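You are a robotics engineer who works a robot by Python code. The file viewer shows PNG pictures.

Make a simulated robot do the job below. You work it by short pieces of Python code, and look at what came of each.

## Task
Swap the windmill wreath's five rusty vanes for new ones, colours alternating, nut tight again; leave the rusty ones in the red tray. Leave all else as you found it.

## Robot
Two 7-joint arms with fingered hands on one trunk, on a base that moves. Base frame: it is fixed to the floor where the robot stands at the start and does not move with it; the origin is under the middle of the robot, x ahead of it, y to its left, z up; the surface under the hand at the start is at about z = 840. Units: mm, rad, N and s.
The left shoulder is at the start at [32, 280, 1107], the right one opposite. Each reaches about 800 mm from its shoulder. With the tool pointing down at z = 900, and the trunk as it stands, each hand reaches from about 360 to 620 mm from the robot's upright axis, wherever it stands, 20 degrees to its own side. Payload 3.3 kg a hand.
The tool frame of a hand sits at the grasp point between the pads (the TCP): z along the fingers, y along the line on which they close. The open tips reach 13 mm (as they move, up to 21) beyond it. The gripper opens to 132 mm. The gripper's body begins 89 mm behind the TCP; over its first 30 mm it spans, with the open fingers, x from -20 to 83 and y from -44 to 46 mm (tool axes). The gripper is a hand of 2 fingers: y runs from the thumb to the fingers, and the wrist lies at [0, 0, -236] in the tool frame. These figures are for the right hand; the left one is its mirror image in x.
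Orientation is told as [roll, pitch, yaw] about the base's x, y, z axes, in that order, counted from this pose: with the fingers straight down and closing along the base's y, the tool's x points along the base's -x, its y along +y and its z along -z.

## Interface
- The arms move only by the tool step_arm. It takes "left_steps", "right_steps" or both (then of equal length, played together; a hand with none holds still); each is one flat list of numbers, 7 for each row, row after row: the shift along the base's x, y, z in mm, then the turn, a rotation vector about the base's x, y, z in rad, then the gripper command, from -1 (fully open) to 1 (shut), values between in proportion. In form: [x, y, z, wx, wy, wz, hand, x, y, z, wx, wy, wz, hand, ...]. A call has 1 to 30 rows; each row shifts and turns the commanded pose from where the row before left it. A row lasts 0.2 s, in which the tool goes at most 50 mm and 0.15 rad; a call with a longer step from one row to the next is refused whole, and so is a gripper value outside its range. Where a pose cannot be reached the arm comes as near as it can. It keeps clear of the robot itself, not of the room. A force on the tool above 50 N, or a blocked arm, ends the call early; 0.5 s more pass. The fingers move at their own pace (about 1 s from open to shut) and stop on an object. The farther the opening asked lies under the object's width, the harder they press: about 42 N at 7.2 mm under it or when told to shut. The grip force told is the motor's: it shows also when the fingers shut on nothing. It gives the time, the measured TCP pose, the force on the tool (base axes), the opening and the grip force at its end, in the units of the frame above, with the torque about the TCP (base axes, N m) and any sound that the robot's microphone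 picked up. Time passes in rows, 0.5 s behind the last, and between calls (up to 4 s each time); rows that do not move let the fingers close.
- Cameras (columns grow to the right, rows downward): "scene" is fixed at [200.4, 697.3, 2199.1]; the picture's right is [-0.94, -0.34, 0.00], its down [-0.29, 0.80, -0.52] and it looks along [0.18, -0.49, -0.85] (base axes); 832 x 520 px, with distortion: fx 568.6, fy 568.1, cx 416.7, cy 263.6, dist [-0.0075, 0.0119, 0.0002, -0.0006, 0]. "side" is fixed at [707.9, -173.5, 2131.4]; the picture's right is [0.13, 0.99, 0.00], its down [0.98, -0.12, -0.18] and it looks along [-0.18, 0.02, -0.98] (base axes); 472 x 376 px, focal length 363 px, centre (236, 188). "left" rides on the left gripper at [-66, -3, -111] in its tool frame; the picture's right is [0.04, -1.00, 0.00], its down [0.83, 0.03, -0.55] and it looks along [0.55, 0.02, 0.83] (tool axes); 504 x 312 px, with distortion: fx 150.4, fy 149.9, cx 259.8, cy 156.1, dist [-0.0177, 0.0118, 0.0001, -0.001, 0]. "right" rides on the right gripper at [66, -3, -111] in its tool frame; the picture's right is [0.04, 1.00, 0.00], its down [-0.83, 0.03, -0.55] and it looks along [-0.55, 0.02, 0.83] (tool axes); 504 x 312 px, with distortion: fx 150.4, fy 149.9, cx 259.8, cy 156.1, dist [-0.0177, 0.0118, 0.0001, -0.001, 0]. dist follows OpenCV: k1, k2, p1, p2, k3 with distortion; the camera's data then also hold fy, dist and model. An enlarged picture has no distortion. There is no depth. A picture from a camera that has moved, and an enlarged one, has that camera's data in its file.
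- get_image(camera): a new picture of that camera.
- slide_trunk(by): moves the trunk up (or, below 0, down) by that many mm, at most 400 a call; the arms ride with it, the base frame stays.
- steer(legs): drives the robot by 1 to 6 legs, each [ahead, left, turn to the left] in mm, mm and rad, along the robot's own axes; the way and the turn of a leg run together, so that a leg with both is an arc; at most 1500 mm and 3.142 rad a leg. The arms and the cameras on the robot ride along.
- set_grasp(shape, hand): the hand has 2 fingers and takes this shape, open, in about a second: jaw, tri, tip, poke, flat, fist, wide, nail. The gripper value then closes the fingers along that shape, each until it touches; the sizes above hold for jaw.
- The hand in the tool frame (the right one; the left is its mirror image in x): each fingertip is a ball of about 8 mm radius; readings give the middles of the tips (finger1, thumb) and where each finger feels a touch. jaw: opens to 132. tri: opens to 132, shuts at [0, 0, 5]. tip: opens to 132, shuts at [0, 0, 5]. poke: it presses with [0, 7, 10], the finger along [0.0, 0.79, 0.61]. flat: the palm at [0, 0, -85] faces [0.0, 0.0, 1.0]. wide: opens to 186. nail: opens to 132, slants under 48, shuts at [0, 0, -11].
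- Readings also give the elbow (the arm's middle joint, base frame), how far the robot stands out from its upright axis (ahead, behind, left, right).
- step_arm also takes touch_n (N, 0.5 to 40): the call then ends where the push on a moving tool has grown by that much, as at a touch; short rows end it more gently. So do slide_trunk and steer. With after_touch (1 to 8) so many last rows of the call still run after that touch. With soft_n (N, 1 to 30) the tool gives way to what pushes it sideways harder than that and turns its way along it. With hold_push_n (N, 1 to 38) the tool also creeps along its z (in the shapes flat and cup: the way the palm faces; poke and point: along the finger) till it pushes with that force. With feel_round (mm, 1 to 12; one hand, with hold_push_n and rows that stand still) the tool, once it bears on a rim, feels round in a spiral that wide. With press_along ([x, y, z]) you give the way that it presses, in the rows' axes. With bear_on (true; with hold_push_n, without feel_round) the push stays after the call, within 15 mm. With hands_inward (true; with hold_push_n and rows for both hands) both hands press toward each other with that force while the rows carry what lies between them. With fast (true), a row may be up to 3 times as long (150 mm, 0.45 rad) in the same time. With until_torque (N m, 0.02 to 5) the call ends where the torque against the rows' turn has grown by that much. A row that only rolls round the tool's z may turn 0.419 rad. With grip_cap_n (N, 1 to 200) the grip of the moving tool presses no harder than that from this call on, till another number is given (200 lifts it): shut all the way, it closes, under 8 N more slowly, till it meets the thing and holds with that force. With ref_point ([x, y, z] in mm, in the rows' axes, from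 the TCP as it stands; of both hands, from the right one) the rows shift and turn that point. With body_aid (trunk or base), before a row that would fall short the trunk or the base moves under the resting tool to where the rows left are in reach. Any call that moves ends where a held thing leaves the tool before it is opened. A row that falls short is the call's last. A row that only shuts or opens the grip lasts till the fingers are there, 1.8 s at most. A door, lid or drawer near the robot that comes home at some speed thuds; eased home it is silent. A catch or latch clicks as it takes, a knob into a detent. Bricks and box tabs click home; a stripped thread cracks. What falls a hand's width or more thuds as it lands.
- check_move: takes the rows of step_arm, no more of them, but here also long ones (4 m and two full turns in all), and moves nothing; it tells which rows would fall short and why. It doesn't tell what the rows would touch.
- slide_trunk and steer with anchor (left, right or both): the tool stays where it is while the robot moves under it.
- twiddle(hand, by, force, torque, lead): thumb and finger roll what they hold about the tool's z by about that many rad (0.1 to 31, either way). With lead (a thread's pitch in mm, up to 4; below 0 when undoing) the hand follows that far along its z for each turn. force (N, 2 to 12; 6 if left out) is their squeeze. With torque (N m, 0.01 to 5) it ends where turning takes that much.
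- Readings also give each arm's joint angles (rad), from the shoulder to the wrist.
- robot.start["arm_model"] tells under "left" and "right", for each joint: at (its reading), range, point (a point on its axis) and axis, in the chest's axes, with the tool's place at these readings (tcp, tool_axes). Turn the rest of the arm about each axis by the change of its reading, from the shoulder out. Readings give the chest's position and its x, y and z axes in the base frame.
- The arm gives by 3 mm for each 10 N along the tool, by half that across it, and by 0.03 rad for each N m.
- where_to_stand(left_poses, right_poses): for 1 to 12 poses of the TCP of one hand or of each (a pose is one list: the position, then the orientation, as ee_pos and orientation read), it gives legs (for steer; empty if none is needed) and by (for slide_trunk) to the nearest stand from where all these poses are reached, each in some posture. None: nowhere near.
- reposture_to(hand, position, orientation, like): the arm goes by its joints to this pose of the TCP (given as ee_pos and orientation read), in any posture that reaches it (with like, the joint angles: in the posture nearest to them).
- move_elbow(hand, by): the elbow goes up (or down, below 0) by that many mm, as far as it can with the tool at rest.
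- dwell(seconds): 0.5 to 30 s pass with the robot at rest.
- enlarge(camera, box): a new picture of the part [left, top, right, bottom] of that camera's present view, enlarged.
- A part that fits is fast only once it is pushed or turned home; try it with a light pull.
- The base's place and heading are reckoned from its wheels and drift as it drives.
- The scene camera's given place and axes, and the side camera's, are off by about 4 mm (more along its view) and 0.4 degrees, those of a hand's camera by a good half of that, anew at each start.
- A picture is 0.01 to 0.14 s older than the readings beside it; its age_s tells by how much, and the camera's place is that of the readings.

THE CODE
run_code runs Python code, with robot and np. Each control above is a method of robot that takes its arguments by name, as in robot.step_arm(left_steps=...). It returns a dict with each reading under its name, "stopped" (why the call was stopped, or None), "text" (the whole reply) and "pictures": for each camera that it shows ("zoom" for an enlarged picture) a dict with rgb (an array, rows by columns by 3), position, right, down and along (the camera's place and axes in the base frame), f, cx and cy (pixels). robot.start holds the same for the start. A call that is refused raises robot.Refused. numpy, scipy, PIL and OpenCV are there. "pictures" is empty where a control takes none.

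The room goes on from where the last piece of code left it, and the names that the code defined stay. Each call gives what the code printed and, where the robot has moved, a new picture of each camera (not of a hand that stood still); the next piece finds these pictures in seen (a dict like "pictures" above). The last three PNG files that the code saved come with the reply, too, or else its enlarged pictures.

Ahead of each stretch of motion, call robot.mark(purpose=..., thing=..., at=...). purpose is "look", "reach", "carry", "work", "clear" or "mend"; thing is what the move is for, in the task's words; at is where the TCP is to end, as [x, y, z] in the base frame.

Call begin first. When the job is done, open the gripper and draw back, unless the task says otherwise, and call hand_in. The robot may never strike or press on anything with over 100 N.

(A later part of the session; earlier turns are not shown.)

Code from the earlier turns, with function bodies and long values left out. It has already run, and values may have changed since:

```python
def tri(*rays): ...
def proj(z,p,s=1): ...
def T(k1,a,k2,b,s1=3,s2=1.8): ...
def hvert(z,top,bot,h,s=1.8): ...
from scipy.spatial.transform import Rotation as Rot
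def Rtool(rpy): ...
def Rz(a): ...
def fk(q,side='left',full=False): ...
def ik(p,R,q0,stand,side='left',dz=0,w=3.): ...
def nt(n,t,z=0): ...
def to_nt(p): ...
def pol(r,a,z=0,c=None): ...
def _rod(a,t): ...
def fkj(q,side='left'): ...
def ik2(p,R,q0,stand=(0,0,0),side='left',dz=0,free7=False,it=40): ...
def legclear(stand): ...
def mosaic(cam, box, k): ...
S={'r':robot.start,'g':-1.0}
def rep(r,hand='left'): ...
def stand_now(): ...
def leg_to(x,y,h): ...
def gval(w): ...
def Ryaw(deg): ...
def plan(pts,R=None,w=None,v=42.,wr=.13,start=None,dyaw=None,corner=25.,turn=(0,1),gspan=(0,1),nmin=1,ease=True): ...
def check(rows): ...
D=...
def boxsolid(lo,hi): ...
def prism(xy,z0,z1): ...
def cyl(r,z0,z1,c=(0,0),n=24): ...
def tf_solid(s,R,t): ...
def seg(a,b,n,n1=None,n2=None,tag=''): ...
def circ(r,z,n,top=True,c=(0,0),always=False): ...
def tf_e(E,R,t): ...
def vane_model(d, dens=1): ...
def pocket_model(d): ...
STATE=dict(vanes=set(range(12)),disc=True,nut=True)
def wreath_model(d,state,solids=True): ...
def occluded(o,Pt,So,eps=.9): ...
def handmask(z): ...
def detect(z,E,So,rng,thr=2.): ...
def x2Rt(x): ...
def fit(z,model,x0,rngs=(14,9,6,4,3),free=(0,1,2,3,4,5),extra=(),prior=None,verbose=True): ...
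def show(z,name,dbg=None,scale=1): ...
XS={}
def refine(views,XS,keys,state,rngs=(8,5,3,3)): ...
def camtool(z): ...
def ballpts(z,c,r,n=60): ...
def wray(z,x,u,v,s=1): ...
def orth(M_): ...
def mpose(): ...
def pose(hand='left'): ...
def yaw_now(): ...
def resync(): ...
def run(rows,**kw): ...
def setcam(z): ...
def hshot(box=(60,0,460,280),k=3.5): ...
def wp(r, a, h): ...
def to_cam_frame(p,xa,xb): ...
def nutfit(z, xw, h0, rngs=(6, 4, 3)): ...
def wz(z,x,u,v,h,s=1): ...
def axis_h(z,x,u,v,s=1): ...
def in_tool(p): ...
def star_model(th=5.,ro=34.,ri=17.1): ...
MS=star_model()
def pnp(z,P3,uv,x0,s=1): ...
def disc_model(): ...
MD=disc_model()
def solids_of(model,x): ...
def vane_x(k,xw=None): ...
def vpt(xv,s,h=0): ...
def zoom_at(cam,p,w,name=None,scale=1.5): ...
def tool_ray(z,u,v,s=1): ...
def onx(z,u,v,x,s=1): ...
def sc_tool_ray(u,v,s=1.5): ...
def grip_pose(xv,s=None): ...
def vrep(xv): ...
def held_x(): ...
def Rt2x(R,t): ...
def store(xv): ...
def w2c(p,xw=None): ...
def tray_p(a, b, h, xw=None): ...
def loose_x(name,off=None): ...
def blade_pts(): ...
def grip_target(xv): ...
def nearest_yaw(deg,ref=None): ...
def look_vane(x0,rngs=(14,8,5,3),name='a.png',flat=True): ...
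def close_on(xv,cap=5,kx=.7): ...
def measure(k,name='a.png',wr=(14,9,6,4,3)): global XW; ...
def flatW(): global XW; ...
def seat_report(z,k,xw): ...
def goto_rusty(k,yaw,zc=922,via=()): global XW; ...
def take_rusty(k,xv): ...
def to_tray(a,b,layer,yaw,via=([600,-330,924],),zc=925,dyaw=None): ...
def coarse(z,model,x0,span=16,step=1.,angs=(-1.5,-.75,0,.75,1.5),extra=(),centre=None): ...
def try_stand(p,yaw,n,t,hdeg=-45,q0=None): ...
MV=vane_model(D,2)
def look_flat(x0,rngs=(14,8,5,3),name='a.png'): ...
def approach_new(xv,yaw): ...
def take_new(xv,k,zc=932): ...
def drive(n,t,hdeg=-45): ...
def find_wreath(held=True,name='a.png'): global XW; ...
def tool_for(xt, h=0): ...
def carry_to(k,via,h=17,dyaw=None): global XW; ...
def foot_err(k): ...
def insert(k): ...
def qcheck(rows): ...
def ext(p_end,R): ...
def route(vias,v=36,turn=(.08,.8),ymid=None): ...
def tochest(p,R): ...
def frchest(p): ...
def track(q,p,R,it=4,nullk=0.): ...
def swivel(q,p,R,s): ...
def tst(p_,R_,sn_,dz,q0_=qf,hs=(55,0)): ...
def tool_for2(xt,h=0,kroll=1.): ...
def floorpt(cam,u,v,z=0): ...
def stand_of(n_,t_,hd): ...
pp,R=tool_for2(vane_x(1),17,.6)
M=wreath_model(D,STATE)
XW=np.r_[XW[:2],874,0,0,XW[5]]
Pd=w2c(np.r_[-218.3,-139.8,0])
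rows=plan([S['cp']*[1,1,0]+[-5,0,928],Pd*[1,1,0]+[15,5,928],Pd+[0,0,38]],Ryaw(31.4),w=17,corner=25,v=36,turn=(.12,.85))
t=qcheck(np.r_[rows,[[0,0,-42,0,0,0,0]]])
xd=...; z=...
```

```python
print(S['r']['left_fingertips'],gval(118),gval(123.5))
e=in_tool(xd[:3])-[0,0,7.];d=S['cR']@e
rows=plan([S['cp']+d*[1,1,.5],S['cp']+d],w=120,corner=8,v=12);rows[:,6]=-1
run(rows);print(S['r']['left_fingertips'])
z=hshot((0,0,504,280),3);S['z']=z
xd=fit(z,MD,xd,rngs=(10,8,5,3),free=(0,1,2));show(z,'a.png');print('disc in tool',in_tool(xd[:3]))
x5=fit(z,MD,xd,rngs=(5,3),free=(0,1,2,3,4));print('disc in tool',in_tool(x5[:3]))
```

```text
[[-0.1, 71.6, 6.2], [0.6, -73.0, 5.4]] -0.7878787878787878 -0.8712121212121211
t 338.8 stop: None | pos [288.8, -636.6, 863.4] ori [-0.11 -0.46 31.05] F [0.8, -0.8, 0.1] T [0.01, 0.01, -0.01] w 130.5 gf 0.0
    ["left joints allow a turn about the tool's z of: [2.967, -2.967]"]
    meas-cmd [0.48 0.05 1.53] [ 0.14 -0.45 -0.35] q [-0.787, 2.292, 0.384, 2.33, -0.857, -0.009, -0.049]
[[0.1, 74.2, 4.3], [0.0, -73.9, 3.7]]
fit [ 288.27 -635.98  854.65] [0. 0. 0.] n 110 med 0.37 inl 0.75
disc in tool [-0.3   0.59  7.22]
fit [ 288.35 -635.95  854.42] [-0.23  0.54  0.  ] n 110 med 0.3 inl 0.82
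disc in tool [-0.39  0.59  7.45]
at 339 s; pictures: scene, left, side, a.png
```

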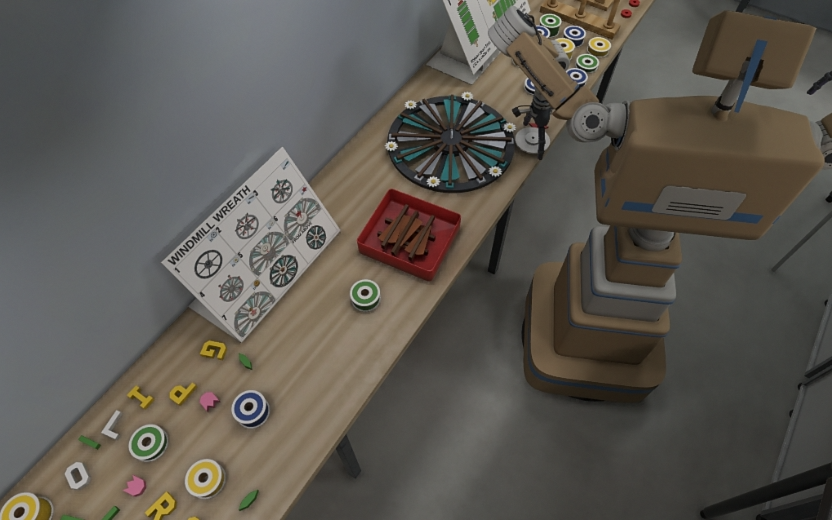

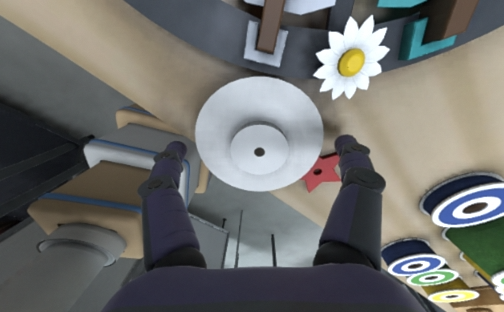

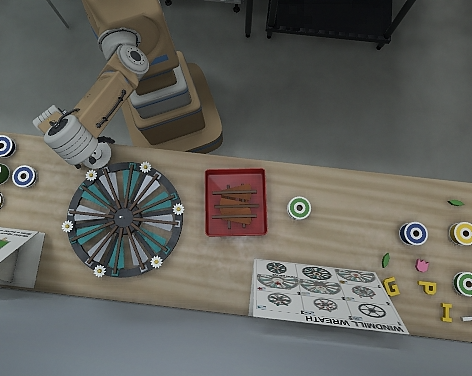

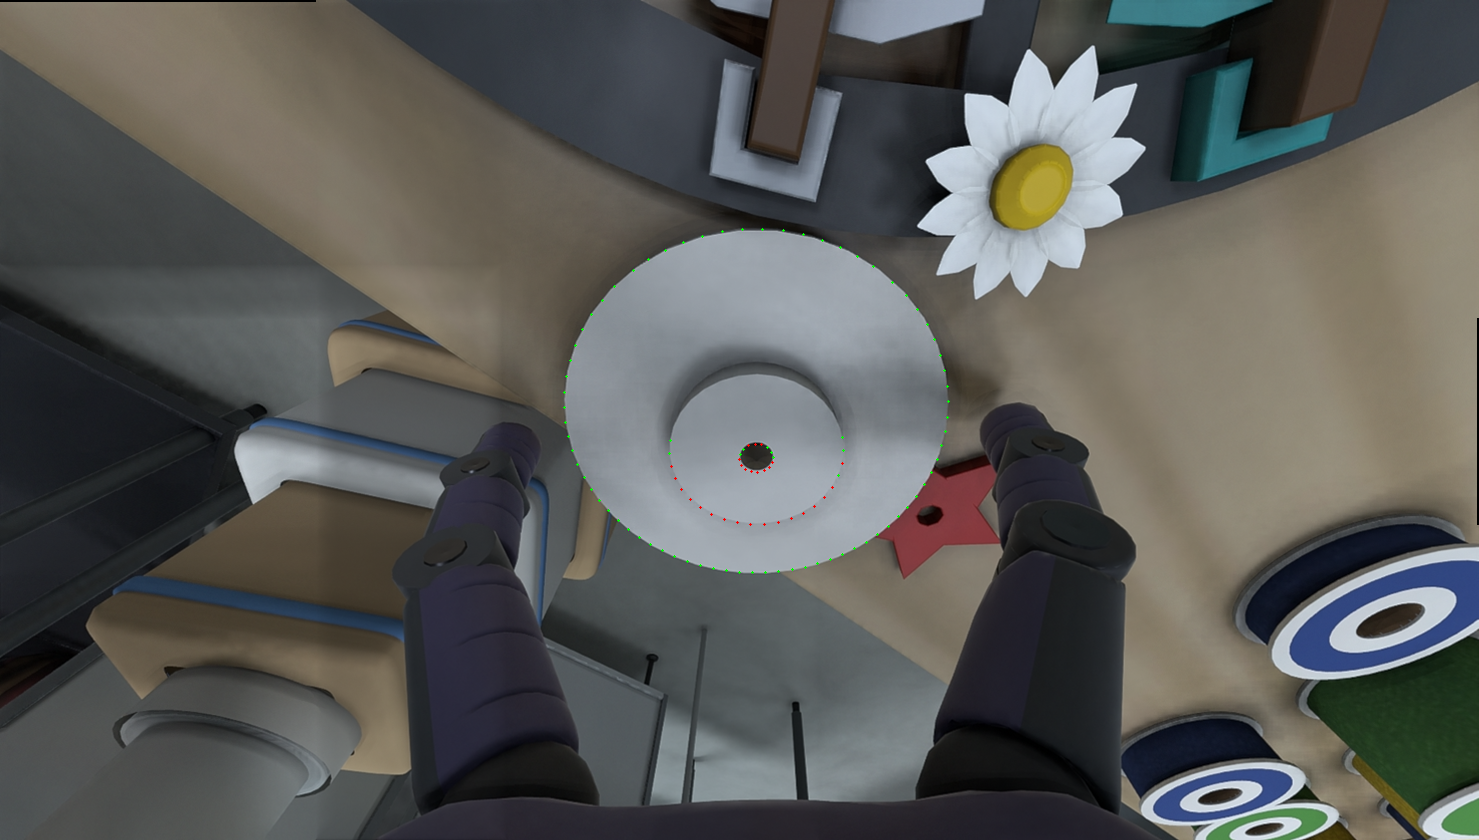

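```python
r=run([[0,0,0,0,0,0,gval(118)],[0,0,0,0,0,0,1]],grip_cap_n=9);print(r['left_fingertips'])
def look_disc(x0,name='a.png'):
    z=hshot((0,0,504,280),3);S['z']=z
    x=fit(z,MD,x0,rngs=(10,8,5,3),free=(0,1,2,3,4));show(z,name);store(x)
    print('disc in tool',in_tool(x[:3]),'axis in tool',np.degrees((S['cR'].T@x2Rt(x)[0][:,2])[:2]));return x
xd=look_disc(x5)
if 98<r['left_width']<110 and abs(in_tool(xd[:3])[2]-7)<1.5:
    robot.mark(purpose='carry',thing='disc',at=[XW[0],XW[1],881.3])
    r=run([[0,0,3,0,0,0,1],[0,0,7,0,0,0,1],[0,0,8,0,0,0,1]]);xd=look_disc(held_x())
```

```text
t 340.7 stop: None | pos [288.7, -635.3, 862.5] ori [-0.11 -0.46 31.05] F [-0.2, 0.6, 0.4] T [0.04, -0.03, 0.0] w 101.9 gf 9.4
    ['left_mean force: [0.05, -0.06, 0.04]', 'left_touch: [[-0.1, 52.2, 6.0], [0.0, -53.3, 3.3]]', "left joints allow a turn about the tool's z of: [2.967, -2.967]"]
    meas-cmd [0.38 1.35 0.63] [ 0.14 -0.45 -0.35] q [-0.787, 2.29, 0.384, 2.334, -0.857, -0.012, -0.047]
[[-0.2, 57.3, 5.8], [0.3, -60.5, 4.7]]
fit [ 288.99 -637.11  854.82] [0.05 0.65 0.  ] n 102 med 0.36 inl 0.81
disc in tool [-0.33 -0.74  7.05] axis in tool [-0.53 -0.38]
t 341.7 stop: None | pos [288.2, -636.5, 881.4] ori [-0.17 -0.34 31.05] F [0.3, -0.6, -0.4] T [0.01, 0.0, 0.02] w 101.7 gf 9.1
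    ['left_touch: [[-0.1, 52.8, 6.4], [0.6, -53.8, 5.6]]', "left joints allow a turn about the tool's z of: [2.967, -2.967]"]
    meas-cmd [-0.12  0.15  1.53] [ 0.03 -0.38 -0.35] q [-0.71, 2.286, 0.384, 2.358, -0.887, 0.044, -0.031]
fit [ 288.98 -637.12  872.62] [ 0.    0.78 -0.  ] n 102 med 0.3 inl 0.85
disc in tool [-0.32 -0.74  7.25] axis in tool [-0.66 -0.41]
at 342 s; pictures: scene, left, side, a.png
```

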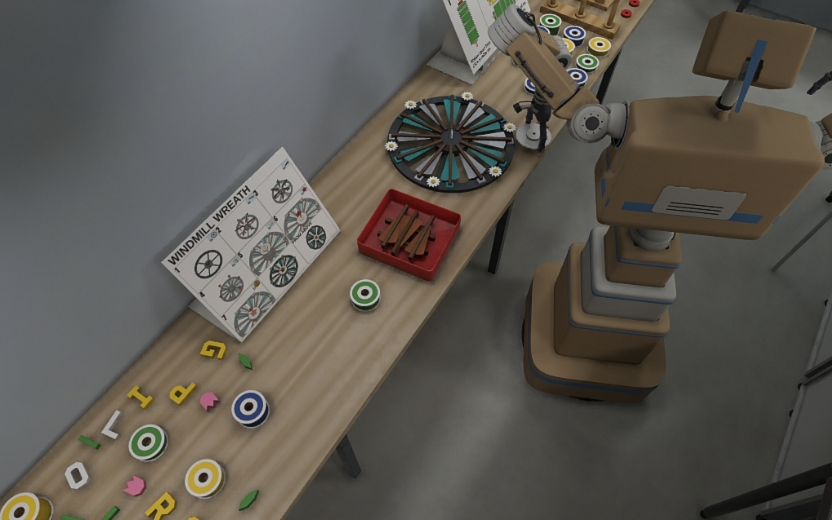

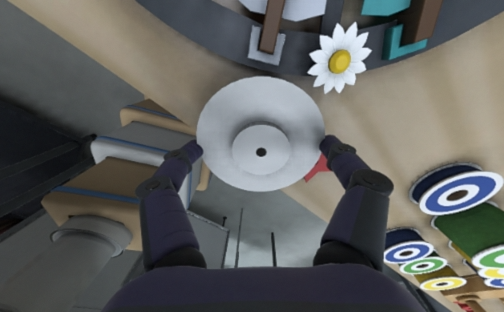

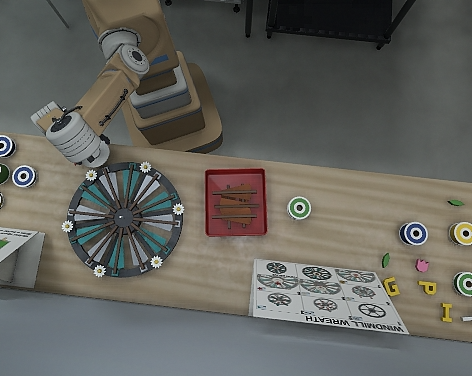

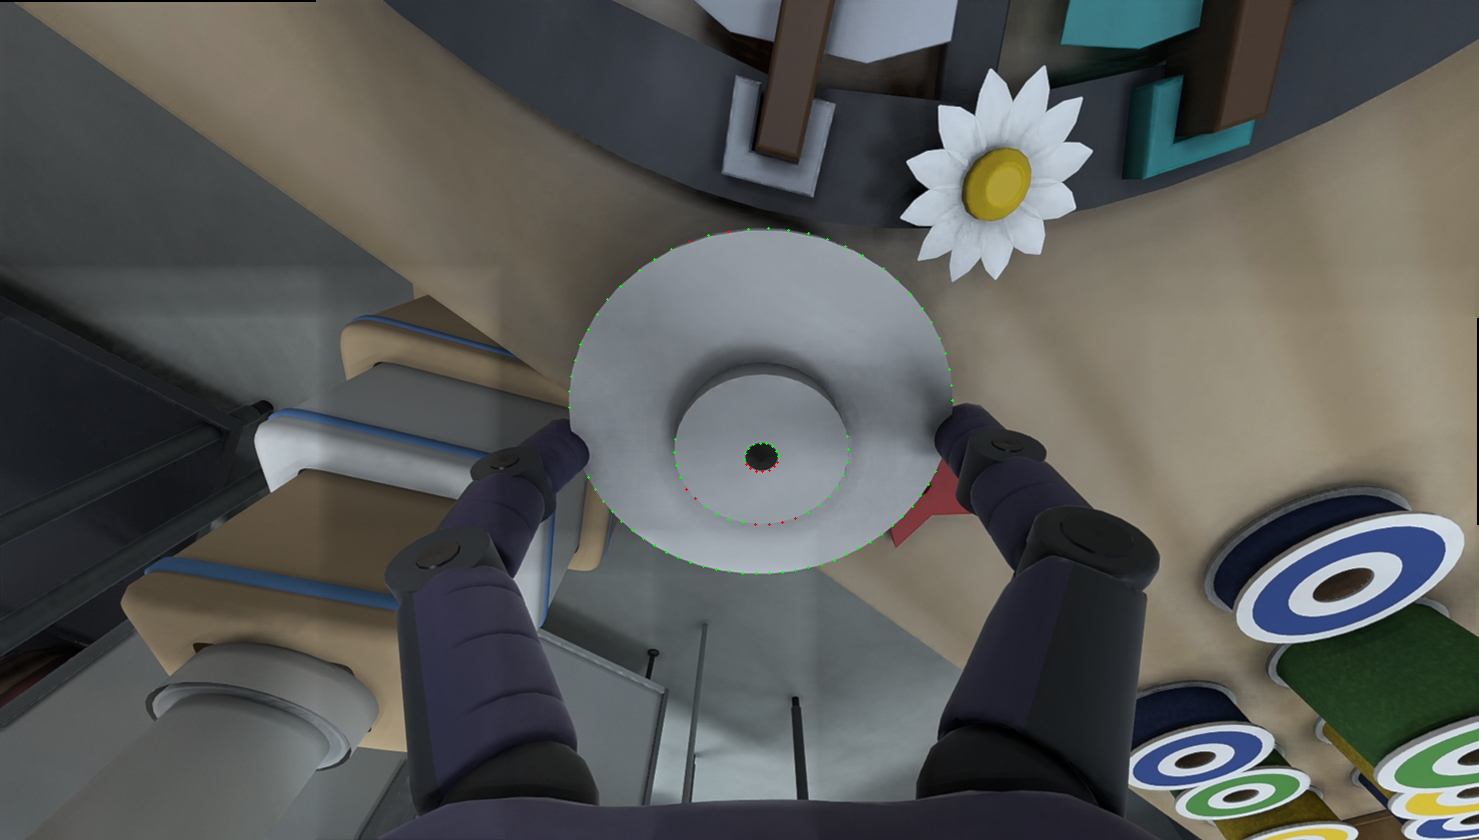

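```python
flatW();hub=XW[:3]+[0,0,30.4+5]
pp=hub-S['cR']@S['vt']
rows=plan([S['cp']*[1,1,0]+[-2,-1,930],pp*[1,1,0]+[0,0,930],pp],corner=18,v=20)
t=qcheck(np.r_[rows,[[0,0,-36,0,0,0,1]]]);print(len(rows),t)
def meas_hub(model,name='a.png',wr=(10,8,5,3),free=(0,1,2,3,4)):
    global XW
    z=hshot((0,0,504,280),3);S['z']=z
    x=fit(z,model,held_x(),rngs=(10,8,5,3),free=free,verbose=False);d1=z['dbg'];store(x)
    XW=fit(z,M,XW,rngs=wr,extra=solids_of(model,x));show(z,name,[d1,z['dbg']])
    Rw,tw=x2Rt(XW);e=Rw.T@(x[:3]-tw)
    print('in tool',in_tool(x[:3]),'| off the bolt (wreath axes)',e,'tilt',np.degrees((Rw.T@x2Rt(x)[0][:,2])[:2]),'med',np.median(np.abs(d1[1])).round(2));return x,e
if 'every' in t:
    r=run(rows);xd,e=meas_hub(MD)
```

```text
18 every row is in reach
t 346.4 stop: None | pos [535.5, -550.8, 918.8] ori [-0.11 -0.46 31.05] F [-0.2, 0.3, -0.7] T [-0.01, -0.02, 0.0] w 101.6 gf 9.1
    ['left_touch: [[0.4, 51.4, 5.9], [0.5, -54.1, 4.0]]', "left joints allow a turn about the tool's z of: [2.094, -4.189]"]
    meas-cmd [1.15 0.22 2.15] [ 0.14 -0.45 -0.35] q [0.021, 1.99, -0.415, 1.648, -1.117, 0.375, -1.155]
fit [ 534.24 -551.85  872.31] [ -0.18   0.49 -13.26] n 670 med 0.24 inl 0.88
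in tool [-0.35 -0.77  7.17] | off the bolt (wreath axes) [ 0.42  0.35 37.17] tilt [0.45 0.04] med 0.34
at 346 s; pictures: scene, left, side, a.png
```

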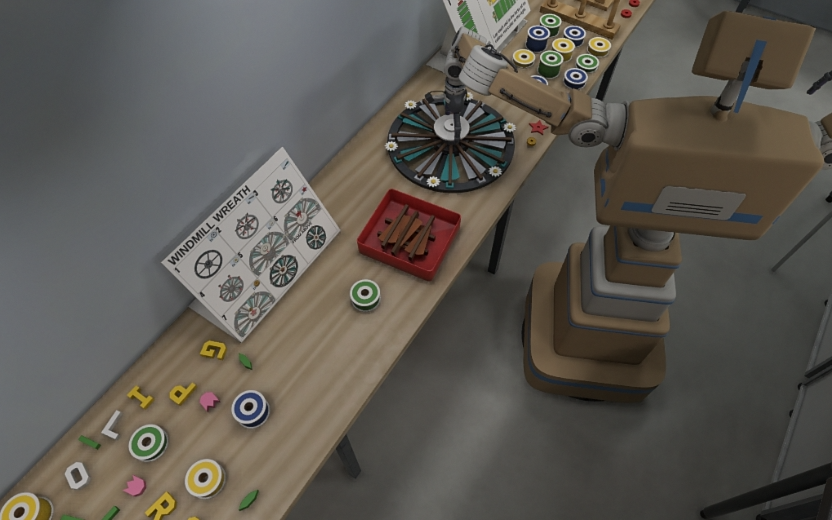

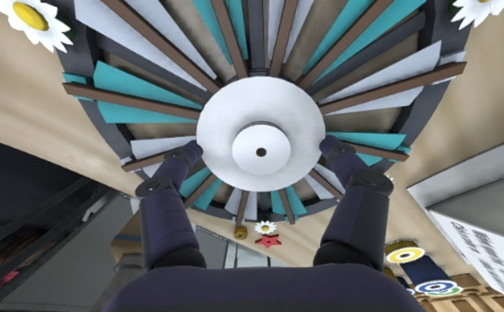

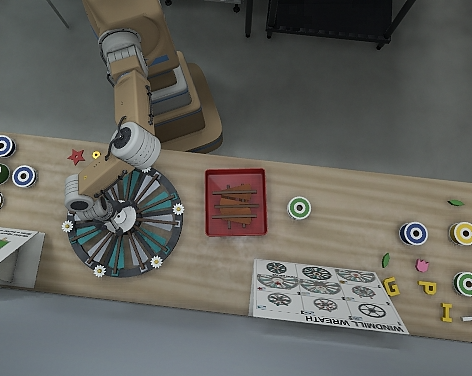

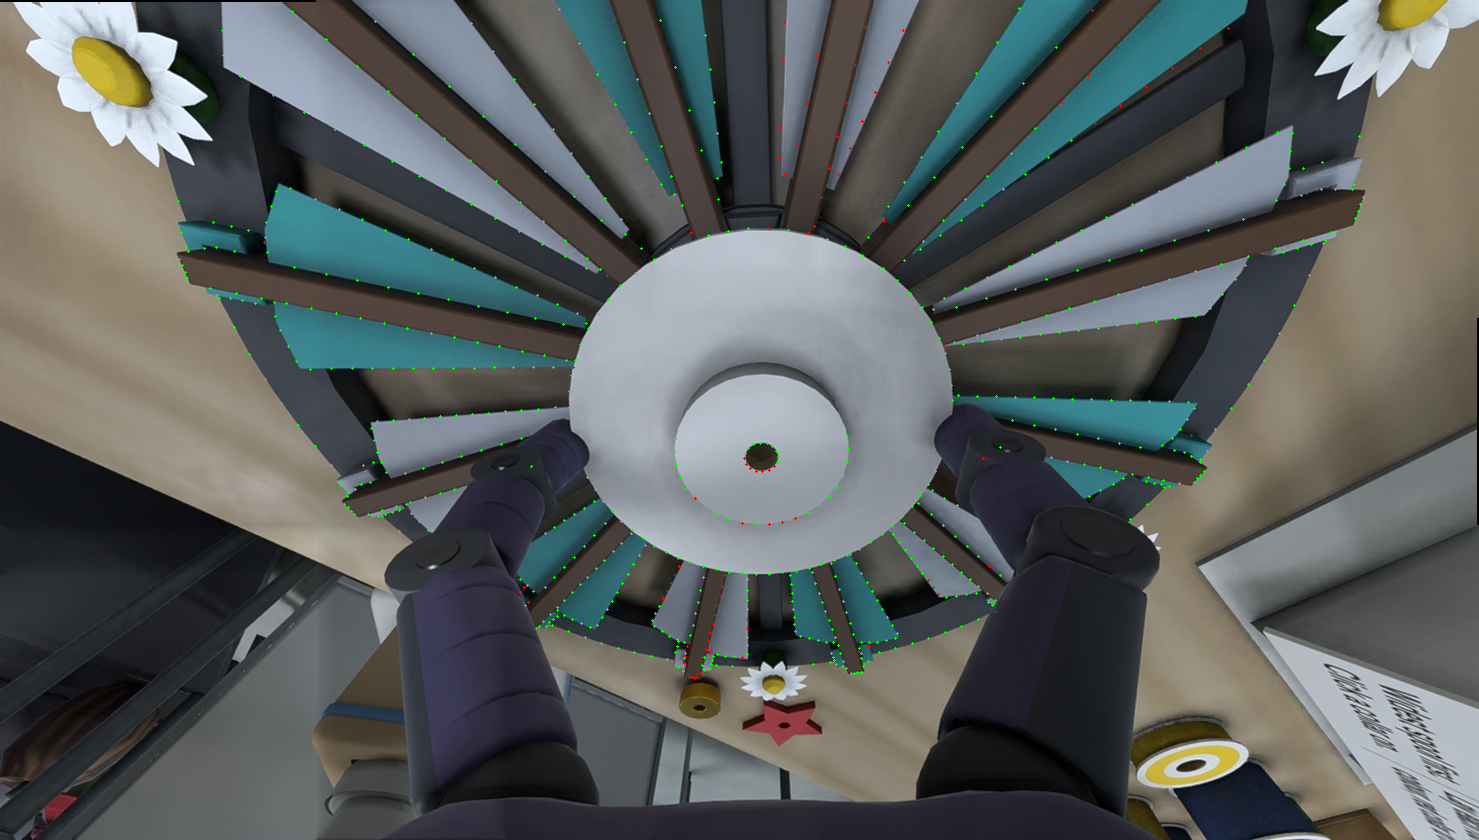

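```python
def seat2(z,k,xw,ex=[]):
    xv=fit(z,MV,vane_x(k,xw),rngs=(6,4,3),verbose=False,extra=ex+sum([solids_of(MV,vane_x(j,xw)) for j in range(12) if j!=k],[]))
    Rk,tk=x2Rt(vane_x(k,xw));R,t=x2Rt(xv);a=Rk.T@(t-tk);b=Rk.T@(R@[D['L'],0,0]+t-tk)-[D['L'],0,0]
    print('vane',k,'inner',a,'outer',b,'rpy',Rot.from_matrix(Rk.T@R).as_euler('xyz',degrees=True),'n',len(z['dbg'][1]),'med',np.median(np.abs(z['dbg'][1])).round(2))
for k in range(12): seat2(S['z'],k,XW,solids_of(MD,xd))
zs_=zoom_at('scene',np.r_[XW[:2],865],150,'b.png')
xs_=fit(zs_,M,XS['scene'],rngs=(5,3));
for k in (0,1,2,4,7): seat2(zs_,k,xs_)
```

```text
vane 0 inner [ 0.81 -0.32 -0.17] outer [ 0.77 -0.34 -3.49] rpy [ 0.01  1.22 -0.01] n 84 med 0.09
vane 1 inner [-0.31 -0.42  1.34] outer [-0.38 -0.89 -3.31] rpy [ 0.41  1.7  -0.17] n 52 med 0.06
vane 2 inner [ 0.04  0.33 -1.33] outer [ 0.04  0.19 -1.3 ] rpy [-1.15 -0.01 -0.05] n 55 med 0.11
vane 3 inner [ 0.07  0.46 -1.31] outer [ 0.07 -0.03 -0.05] rpy [ 0.11 -0.46 -0.18] n 98 med 0.08
vane 4 inner [ 0.48  0.3  -0.85] outer [ 0.48  0.08 -0.33] rpy [ 0.07 -0.19 -0.08] n 145 med 0.12
vane 5 inner [-0.66 -0.33  1.03] outer [-0.66 -0.13  0.48] rpy [0.22 0.2  0.08] n 87 med 0.15
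vane 6 inner [ 0.19 -0.4   1.7 ] outer [ 0.18  0.08 -0.35] rpy [0.08 0.75 0.18] n 91 med 0.1
vane 7 inner [-0.2   0.45  1.04] outer [-0.2   0.47  0.69] rpy [0.1  0.13 0.01] n 108 med 0.11
vane 8 inner [-0.52  0.04  1.48] outer [-0.53  0.06  0.27] rpy [0.18 0.44 0.  ] n 108 med 0.1
vane 9 inner [ 0.55 -0.58 -1.93] outer [ 0.55 -0.92 -1.14] rpy [-0.51 -0.29 -0.13] n 72 med 0.1
vane 10 inner [-0.05  0.13  0.71] outer [-0.05  0.02  0.05] rpy [-0.11  0.24 -0.04] n 93 med 0.12
vane 11 inner [ 0.19 -0.19 -0.46] outer [ 0.19 -0.06 -0.16] rpy [ 0.01 -0.11  0.05] n 143 med 0.13
fit [ 531.16 -540.7   874.27] [  0.13   0.21 -13.17] n 1022 med 0.23 inl 0.9
vane 0 inner [0.12 0.46 0.92] outer [0.11 1.74 1.24] rpy [-0.23 -0.12  0.47] n 139 med 0.14
vane 1 inner [-1.19  5.02  5.39] outer [-1.19  5.17  5.93] rpy [-0.11 -0.2   0.05] n 147 med 0.22
vane 2 inner [0.08 0.17 0.09] outer [0.07 0.59 0.63] rpy [-0.37 -0.2   0.16] n 161 med 0.18
vane 4 inner [-3.97  0.2  -4.55] outer [-3.97  0.01 -4.98] rpy [-0.08  0.16 -0.07] n 162 med 0.19
vane 7 inner [ 1.06  2.91 -2.47] outer [ 1.06  2.69 -2.43] rpy [ 0.46 -0.01 -0.08] n 165 med 0.11
at 346 s; pictures: b.png
```

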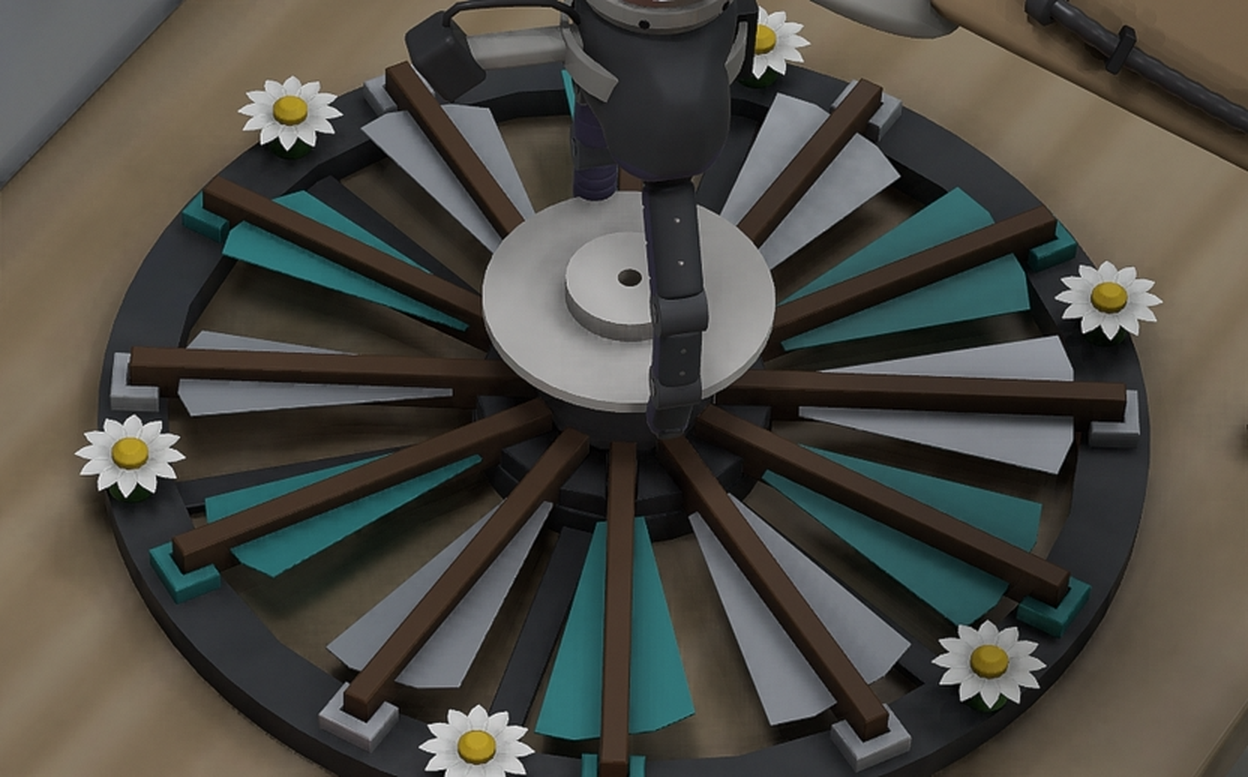

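```python
c=x2Rt(XW)[0]@np.r_[-e[:2],0]
r=run([[c[0],c[1],-3.5,0,0,0,1]]+[[0,0,-3.2,0,0,0,1]]*4,touch_n=2.5);xd,e=meas_hub(MD,wr=(8,5,3))
```

```text
t 347.8 stop: None | pos [532.7, -550.9, 902.3] ori [-0.11 -0.34 31.05] F [0.4, 0.3, -0.5] T [0.02, 0.0, 0.04] w 101.3 gf 8.8
    ['left_touch: [[-1.1, 52.1, 6.0], [-0.7, -55.0, 3.6]]', "left joints allow a turn about the tool's z of: [2.094, -4.189]"]
    meas-cmd [-1.16  0.36  1.95] [ 0.08 -0.35 -0.35] q [0.007, 1.957, -0.422, 1.653, -1.096, 0.34, -1.148]
fit [ 535.43 -552.34  872.28] [ -0.2    0.48 -13.26] n 668 med 0.25 inl 0.88
in tool [-0.43 -0.96  7.24] | off the bolt (wreath axes) [-0.95  0.19 20.82] tilt [0.5  0.03] med 0.38
at 348 s; pictures: scene, left, side, a.png
```

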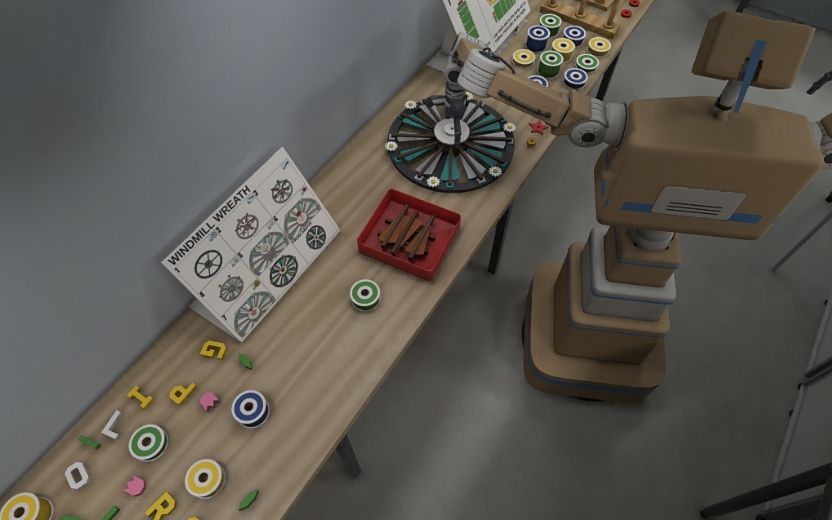

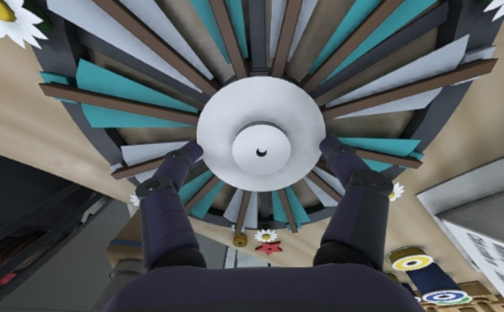

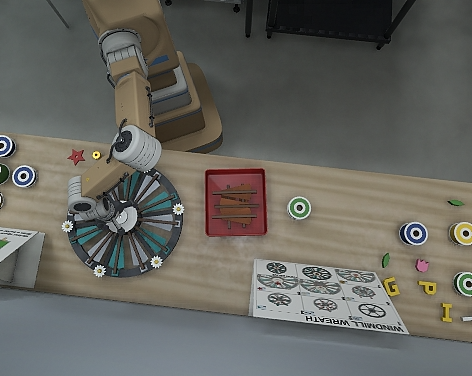

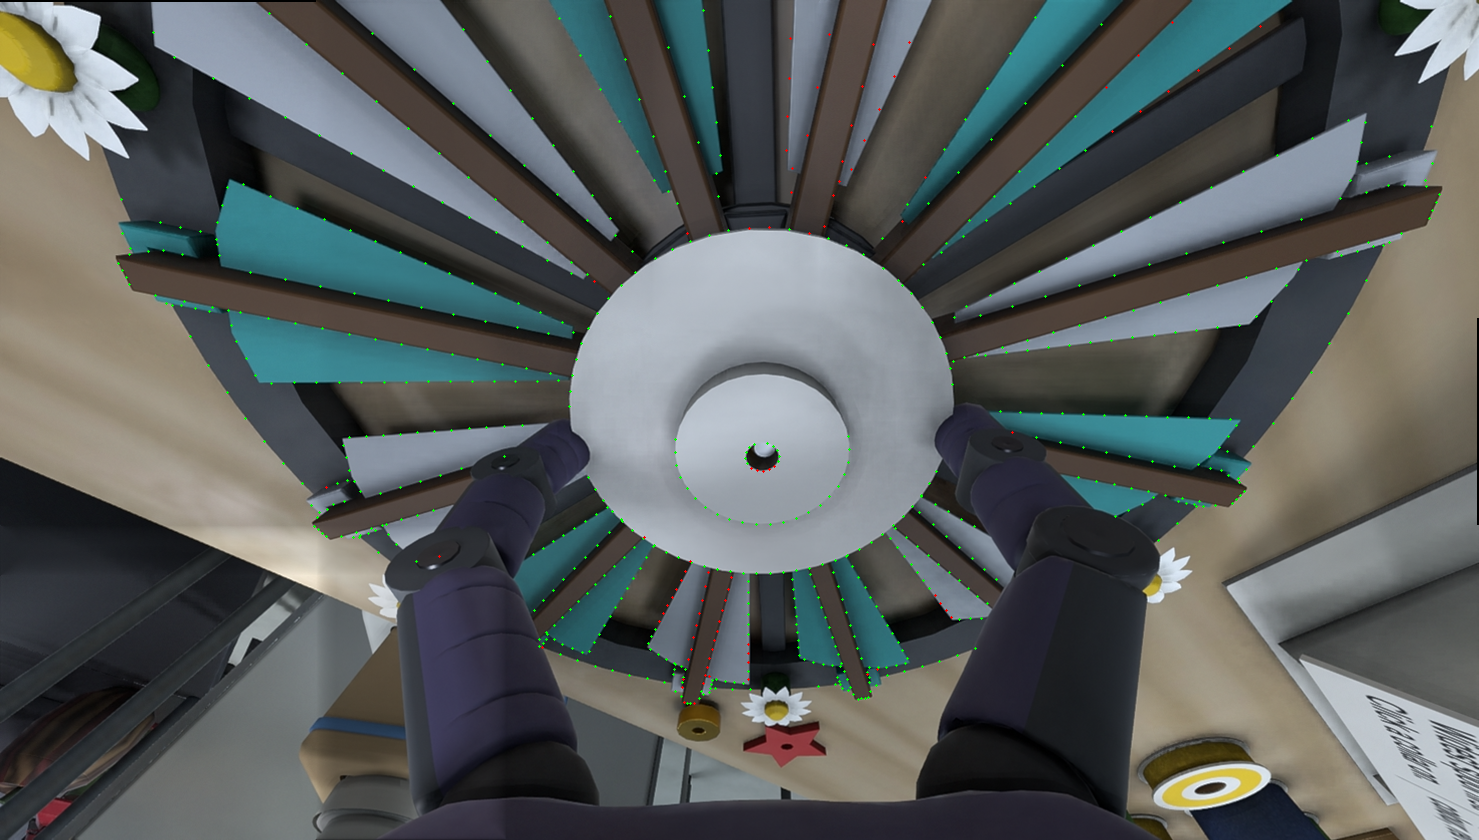

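```python
c=x2Rt(XW)[0]@np.r_[-e[:2]*.7,0]
r=run([[c[0],c[1],-4,0,0,0,1]]+[[0,0,-4,0,0,0,1]]*3+[[0,0,-2.4,0,0,0,1]]*3,touch_n=3.5);xd,e=meas_hub(MD,wr=(8,5,3))
```

```text
t 349.8 stop: stopped in row 7 (left hand): the force on the tool changed by as much as was asked; the commanded pose now lies on the row's line, as far along as the tool got | pos [533.2, -551.1, 880.7] ori [-0.17 -0.34 31.05] F [0.4, 0.0, 1.0] T [-0.07, -0.04, 0.0] w 101.2 gf 8.9
    ['left_touch: [[-0.4, 51.6, 6.2], [0.8, -55.7, 3.8]]', "left joints allow a turn about the tool's z of: [2.443, -4.189]", "stopped in row 7 (left hand): the force on the tool changed by as much as was asked; the commanded pose now lies on the row's line, as far along as the tool got"]
fit [ 535.18 -551.75  873.26] [ -0.09   0.15 -13.6 ] n 670 med 0.32 inl 0.84
in tool [-0.49 -1.06  6.78] | off the bolt (wreath axes) [-0.94 -0.23  0.66] tilt [0.1  0.03] med 0.36
at 350 s; pictures: scene, left, side, a.png
```

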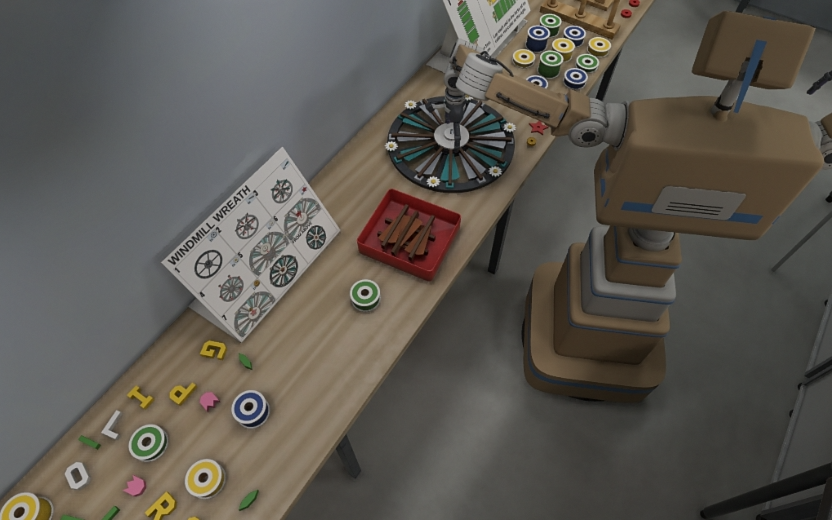

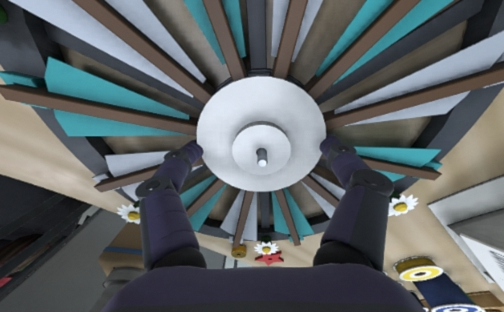

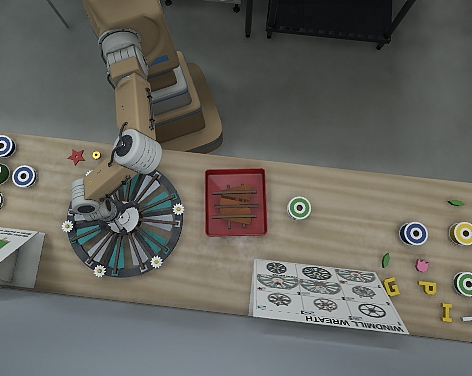

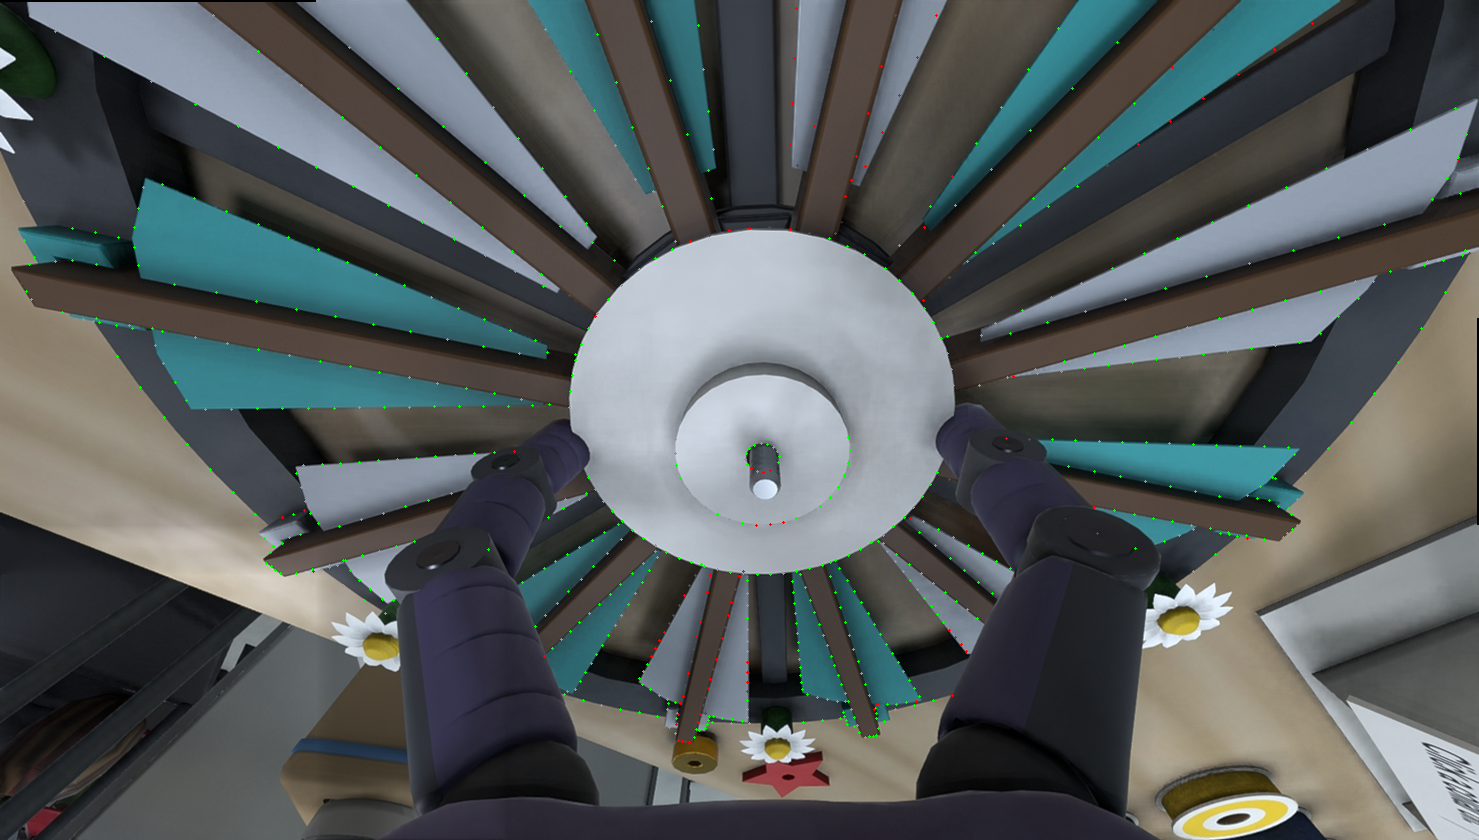

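```python
flatW();XW[2]=873.8
Ps=w2c(np.r_[-204.5,-213.6,0]);Ps[2]=846
print(MS.keys() if isinstance(MS,dict) else type(MS))
robot.mark(purpose='clear',thing='disc',at=(S['cp']*[1,1,0]+[0,0,925]).tolist())
run([[0,0,0,0,0,0,gval(119)]])
ph=Ps*[1,1,0]+6.5*np.array([np.cos(np.radians(22.7)),np.sin(np.radians(22.7)),0])+[0,0,880]
rows=plan([S['cp']*[1,1,0]+[0,0,928],ph*[1,1,0]+[15,8,926],ph],Ryaw(22.7),corner=22,v=36,turn=(.15,.85))
t=qcheck(np.r_[rows,[[0,0,-45,0,0,0,0]]]);print(len(rows),t)
if 'every' in t:
    robot.mark(purpose='reach',thing='star',at=(ph*[1,1,0]+[0,0,840]).tolist())
    r=run(rows)
    if not r['stopped']:
        r=rep(robot.set_grasp(shape='nail',hand='left'));S['g']=-1.
        z=hshot((0,0,504,280),3);S['z']=z
        best=None
        for a0 in range(0,72,6):
            x=coarse(z,MS,np.r_[Ps,0,0,np.radians(a0)],span=8,step=2.,angs=(0,)) if False else np.r_[Ps,0,0,np.radians(a0)]
            try:
                x=fit(z,MS,x,rngs=(14,10,8,5,3),free=(0,1,2,5),verbose=False);sc=(np.abs(z['dbg'][1])<1).sum()
                if best is None or sc>best[0]: best=(sc,x)
            except Exception as ex_: pass
        xs=fit(z,MS,best[1],rngs=(5,3),free=(0,1,2,5));show(z,'a.png');print(in_tool(xs[:3]))
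```

```text
<class 'tuple'>
t 351.0 stop: None | pos [533.7, -550.9, 880.6] ori [-0.11 -0.34 31.05] F [0.7, -0.1, 0.4] T [0.02, 0.01, 0.01] w 119.5 gf 0.0
    ['left_mean force: [0.23, -0.33, 0.11]', "left joints allow a turn about the tool's z of: [2.443, -4.189]"]
    meas-cmd [ 0.5  0.2 -0.1] [0.05 0.03 0.  ] q [-0.033, 1.911, -0.415, 1.637, -1.068, 0.3, -1.152]
12 every row is in reach
t 353.9 stop: None | pos [291.6, -709.1, 881.7] ori [ 0.34 -0.11 22.98] F [0.0, -0.3, 0.3] T [-0.03, 0.01, 0.02] w 119.5 gf 0.0
    ["left joints allow a turn about the tool's z of: [2.793, -3.316]"]
    meas-cmd [-0.59 -0.33  1.7 ] [0.36 0.03 0.28] q [-0.843, 2.438, 0.475, 2.054, -0.829, 0.211, -0.236]
t 354.8 stop: None | pos [291.3, -709.2, 881.6] ori [ 0.23 -0.11 22.98] F [0.1, 0.0, -0.4] T [0.02, -0.02, 0.0] w 131.2 gf 0.0
fit [ 285.49 -710.35  846.23] [  0.     0.   -13.94] n 80 med 0.11 inl 1.0
[ 6.79  1.13 33.77]
at 355 s; pictures: scene, left, side, a.png
```

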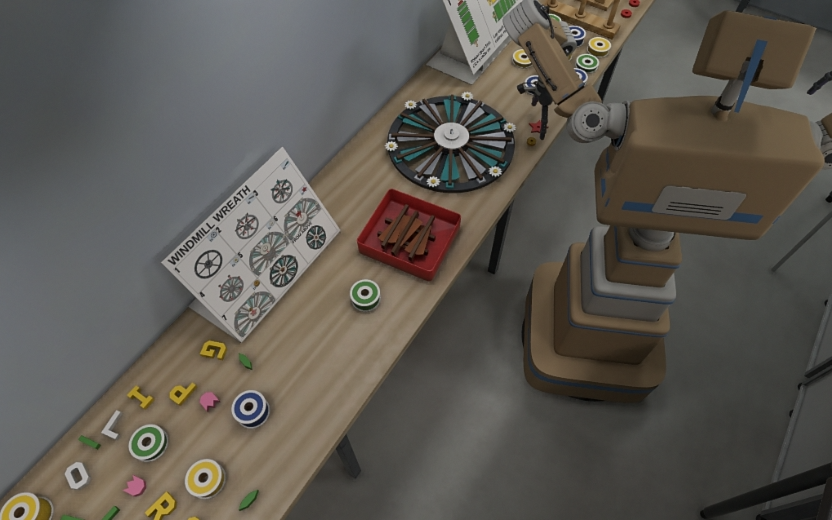

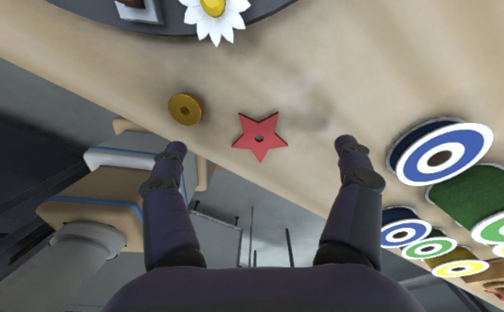

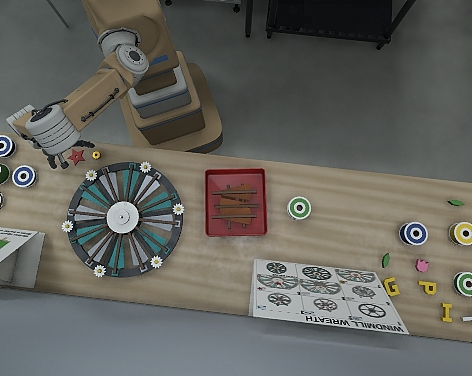

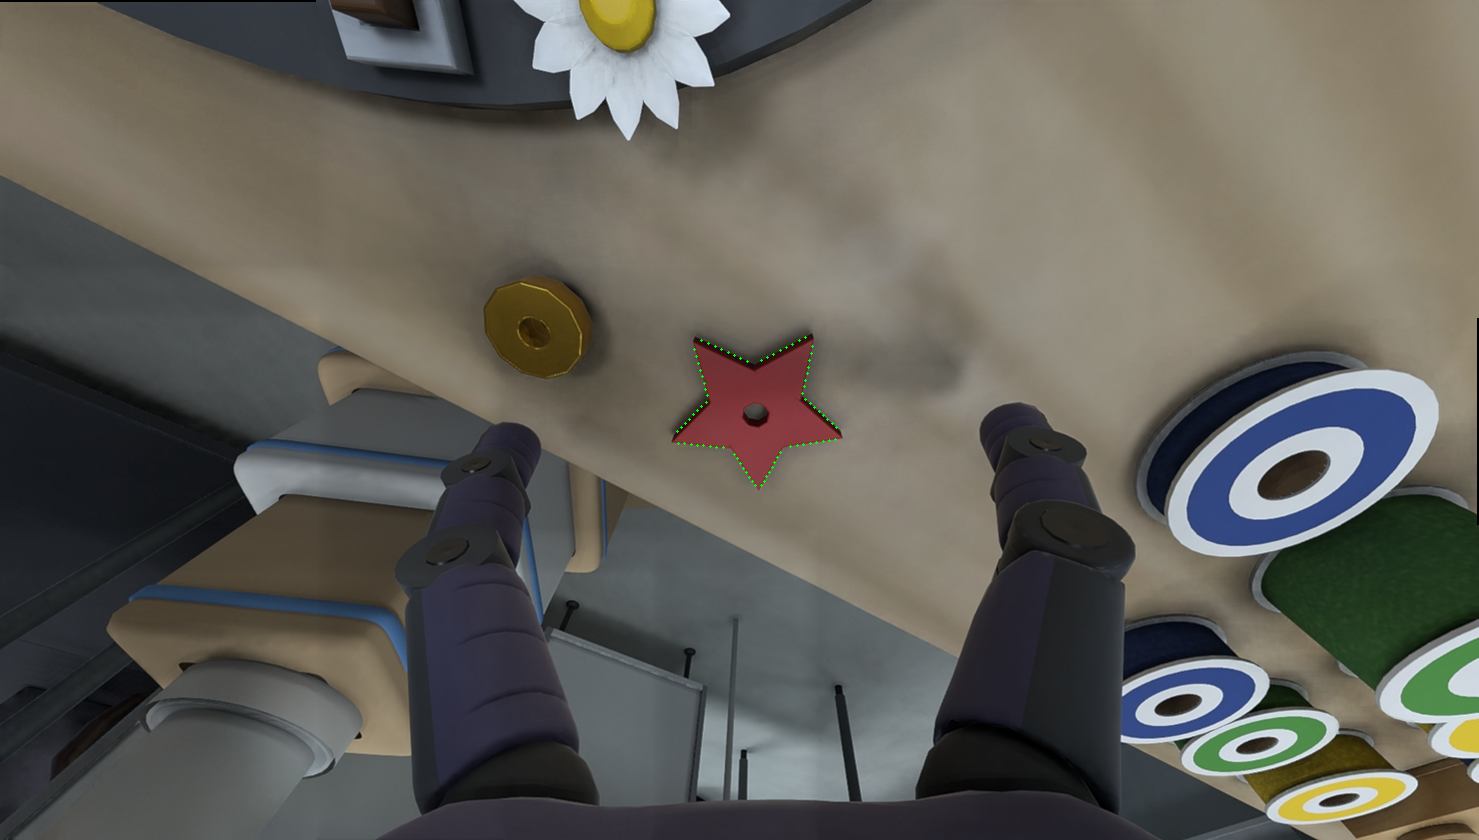

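```python
R=Ryaw(22.06);tgt=xs[:3]-R@np.array([6.5,-.6,0]);tgt[2]=853
rows=plan([tgt],R,w=42,v=6,nmin=6,gspan=(0,.7))
r=run(rows);print(r['left_fingertips'])
z=hshot((100,30,420,230),4.5);S['z']=z;xs=fit(z,MS,xs,rngs=(10,8,5,3),free=(0,1,2,5));show(z,'a.png');print(in_tool(xs[:3]))
```

```text
t 357.3 stop: None | pos [292.8, -706.8, 853.5] ori [ 0.34 -0.11 22.46] F [-0.1, -0.5, -0.4] T [0.0, -0.01, 0.02] w 38.1 gf 0.1
    ["left joints allow a turn about the tool's z of: [2.793, -3.316]"]
    meas-cmd [1.51 0.55 0.5 ] [0.36 0.02 0.4 ] q [-0.927, 2.445, 0.466, 2.033, -0.784, 0.148, -0.251]
[[0.1, 25.4, -12.6], [0.6, -30.2, -10.6]]
fit [ 284.65 -710.74  845.76] [  0.     0.   -14.09] n 64 med 0.28 inl 1.0
[ 7.43 -0.65  7.24]
at 357 s; pictures: scene, left, side, a.png
```

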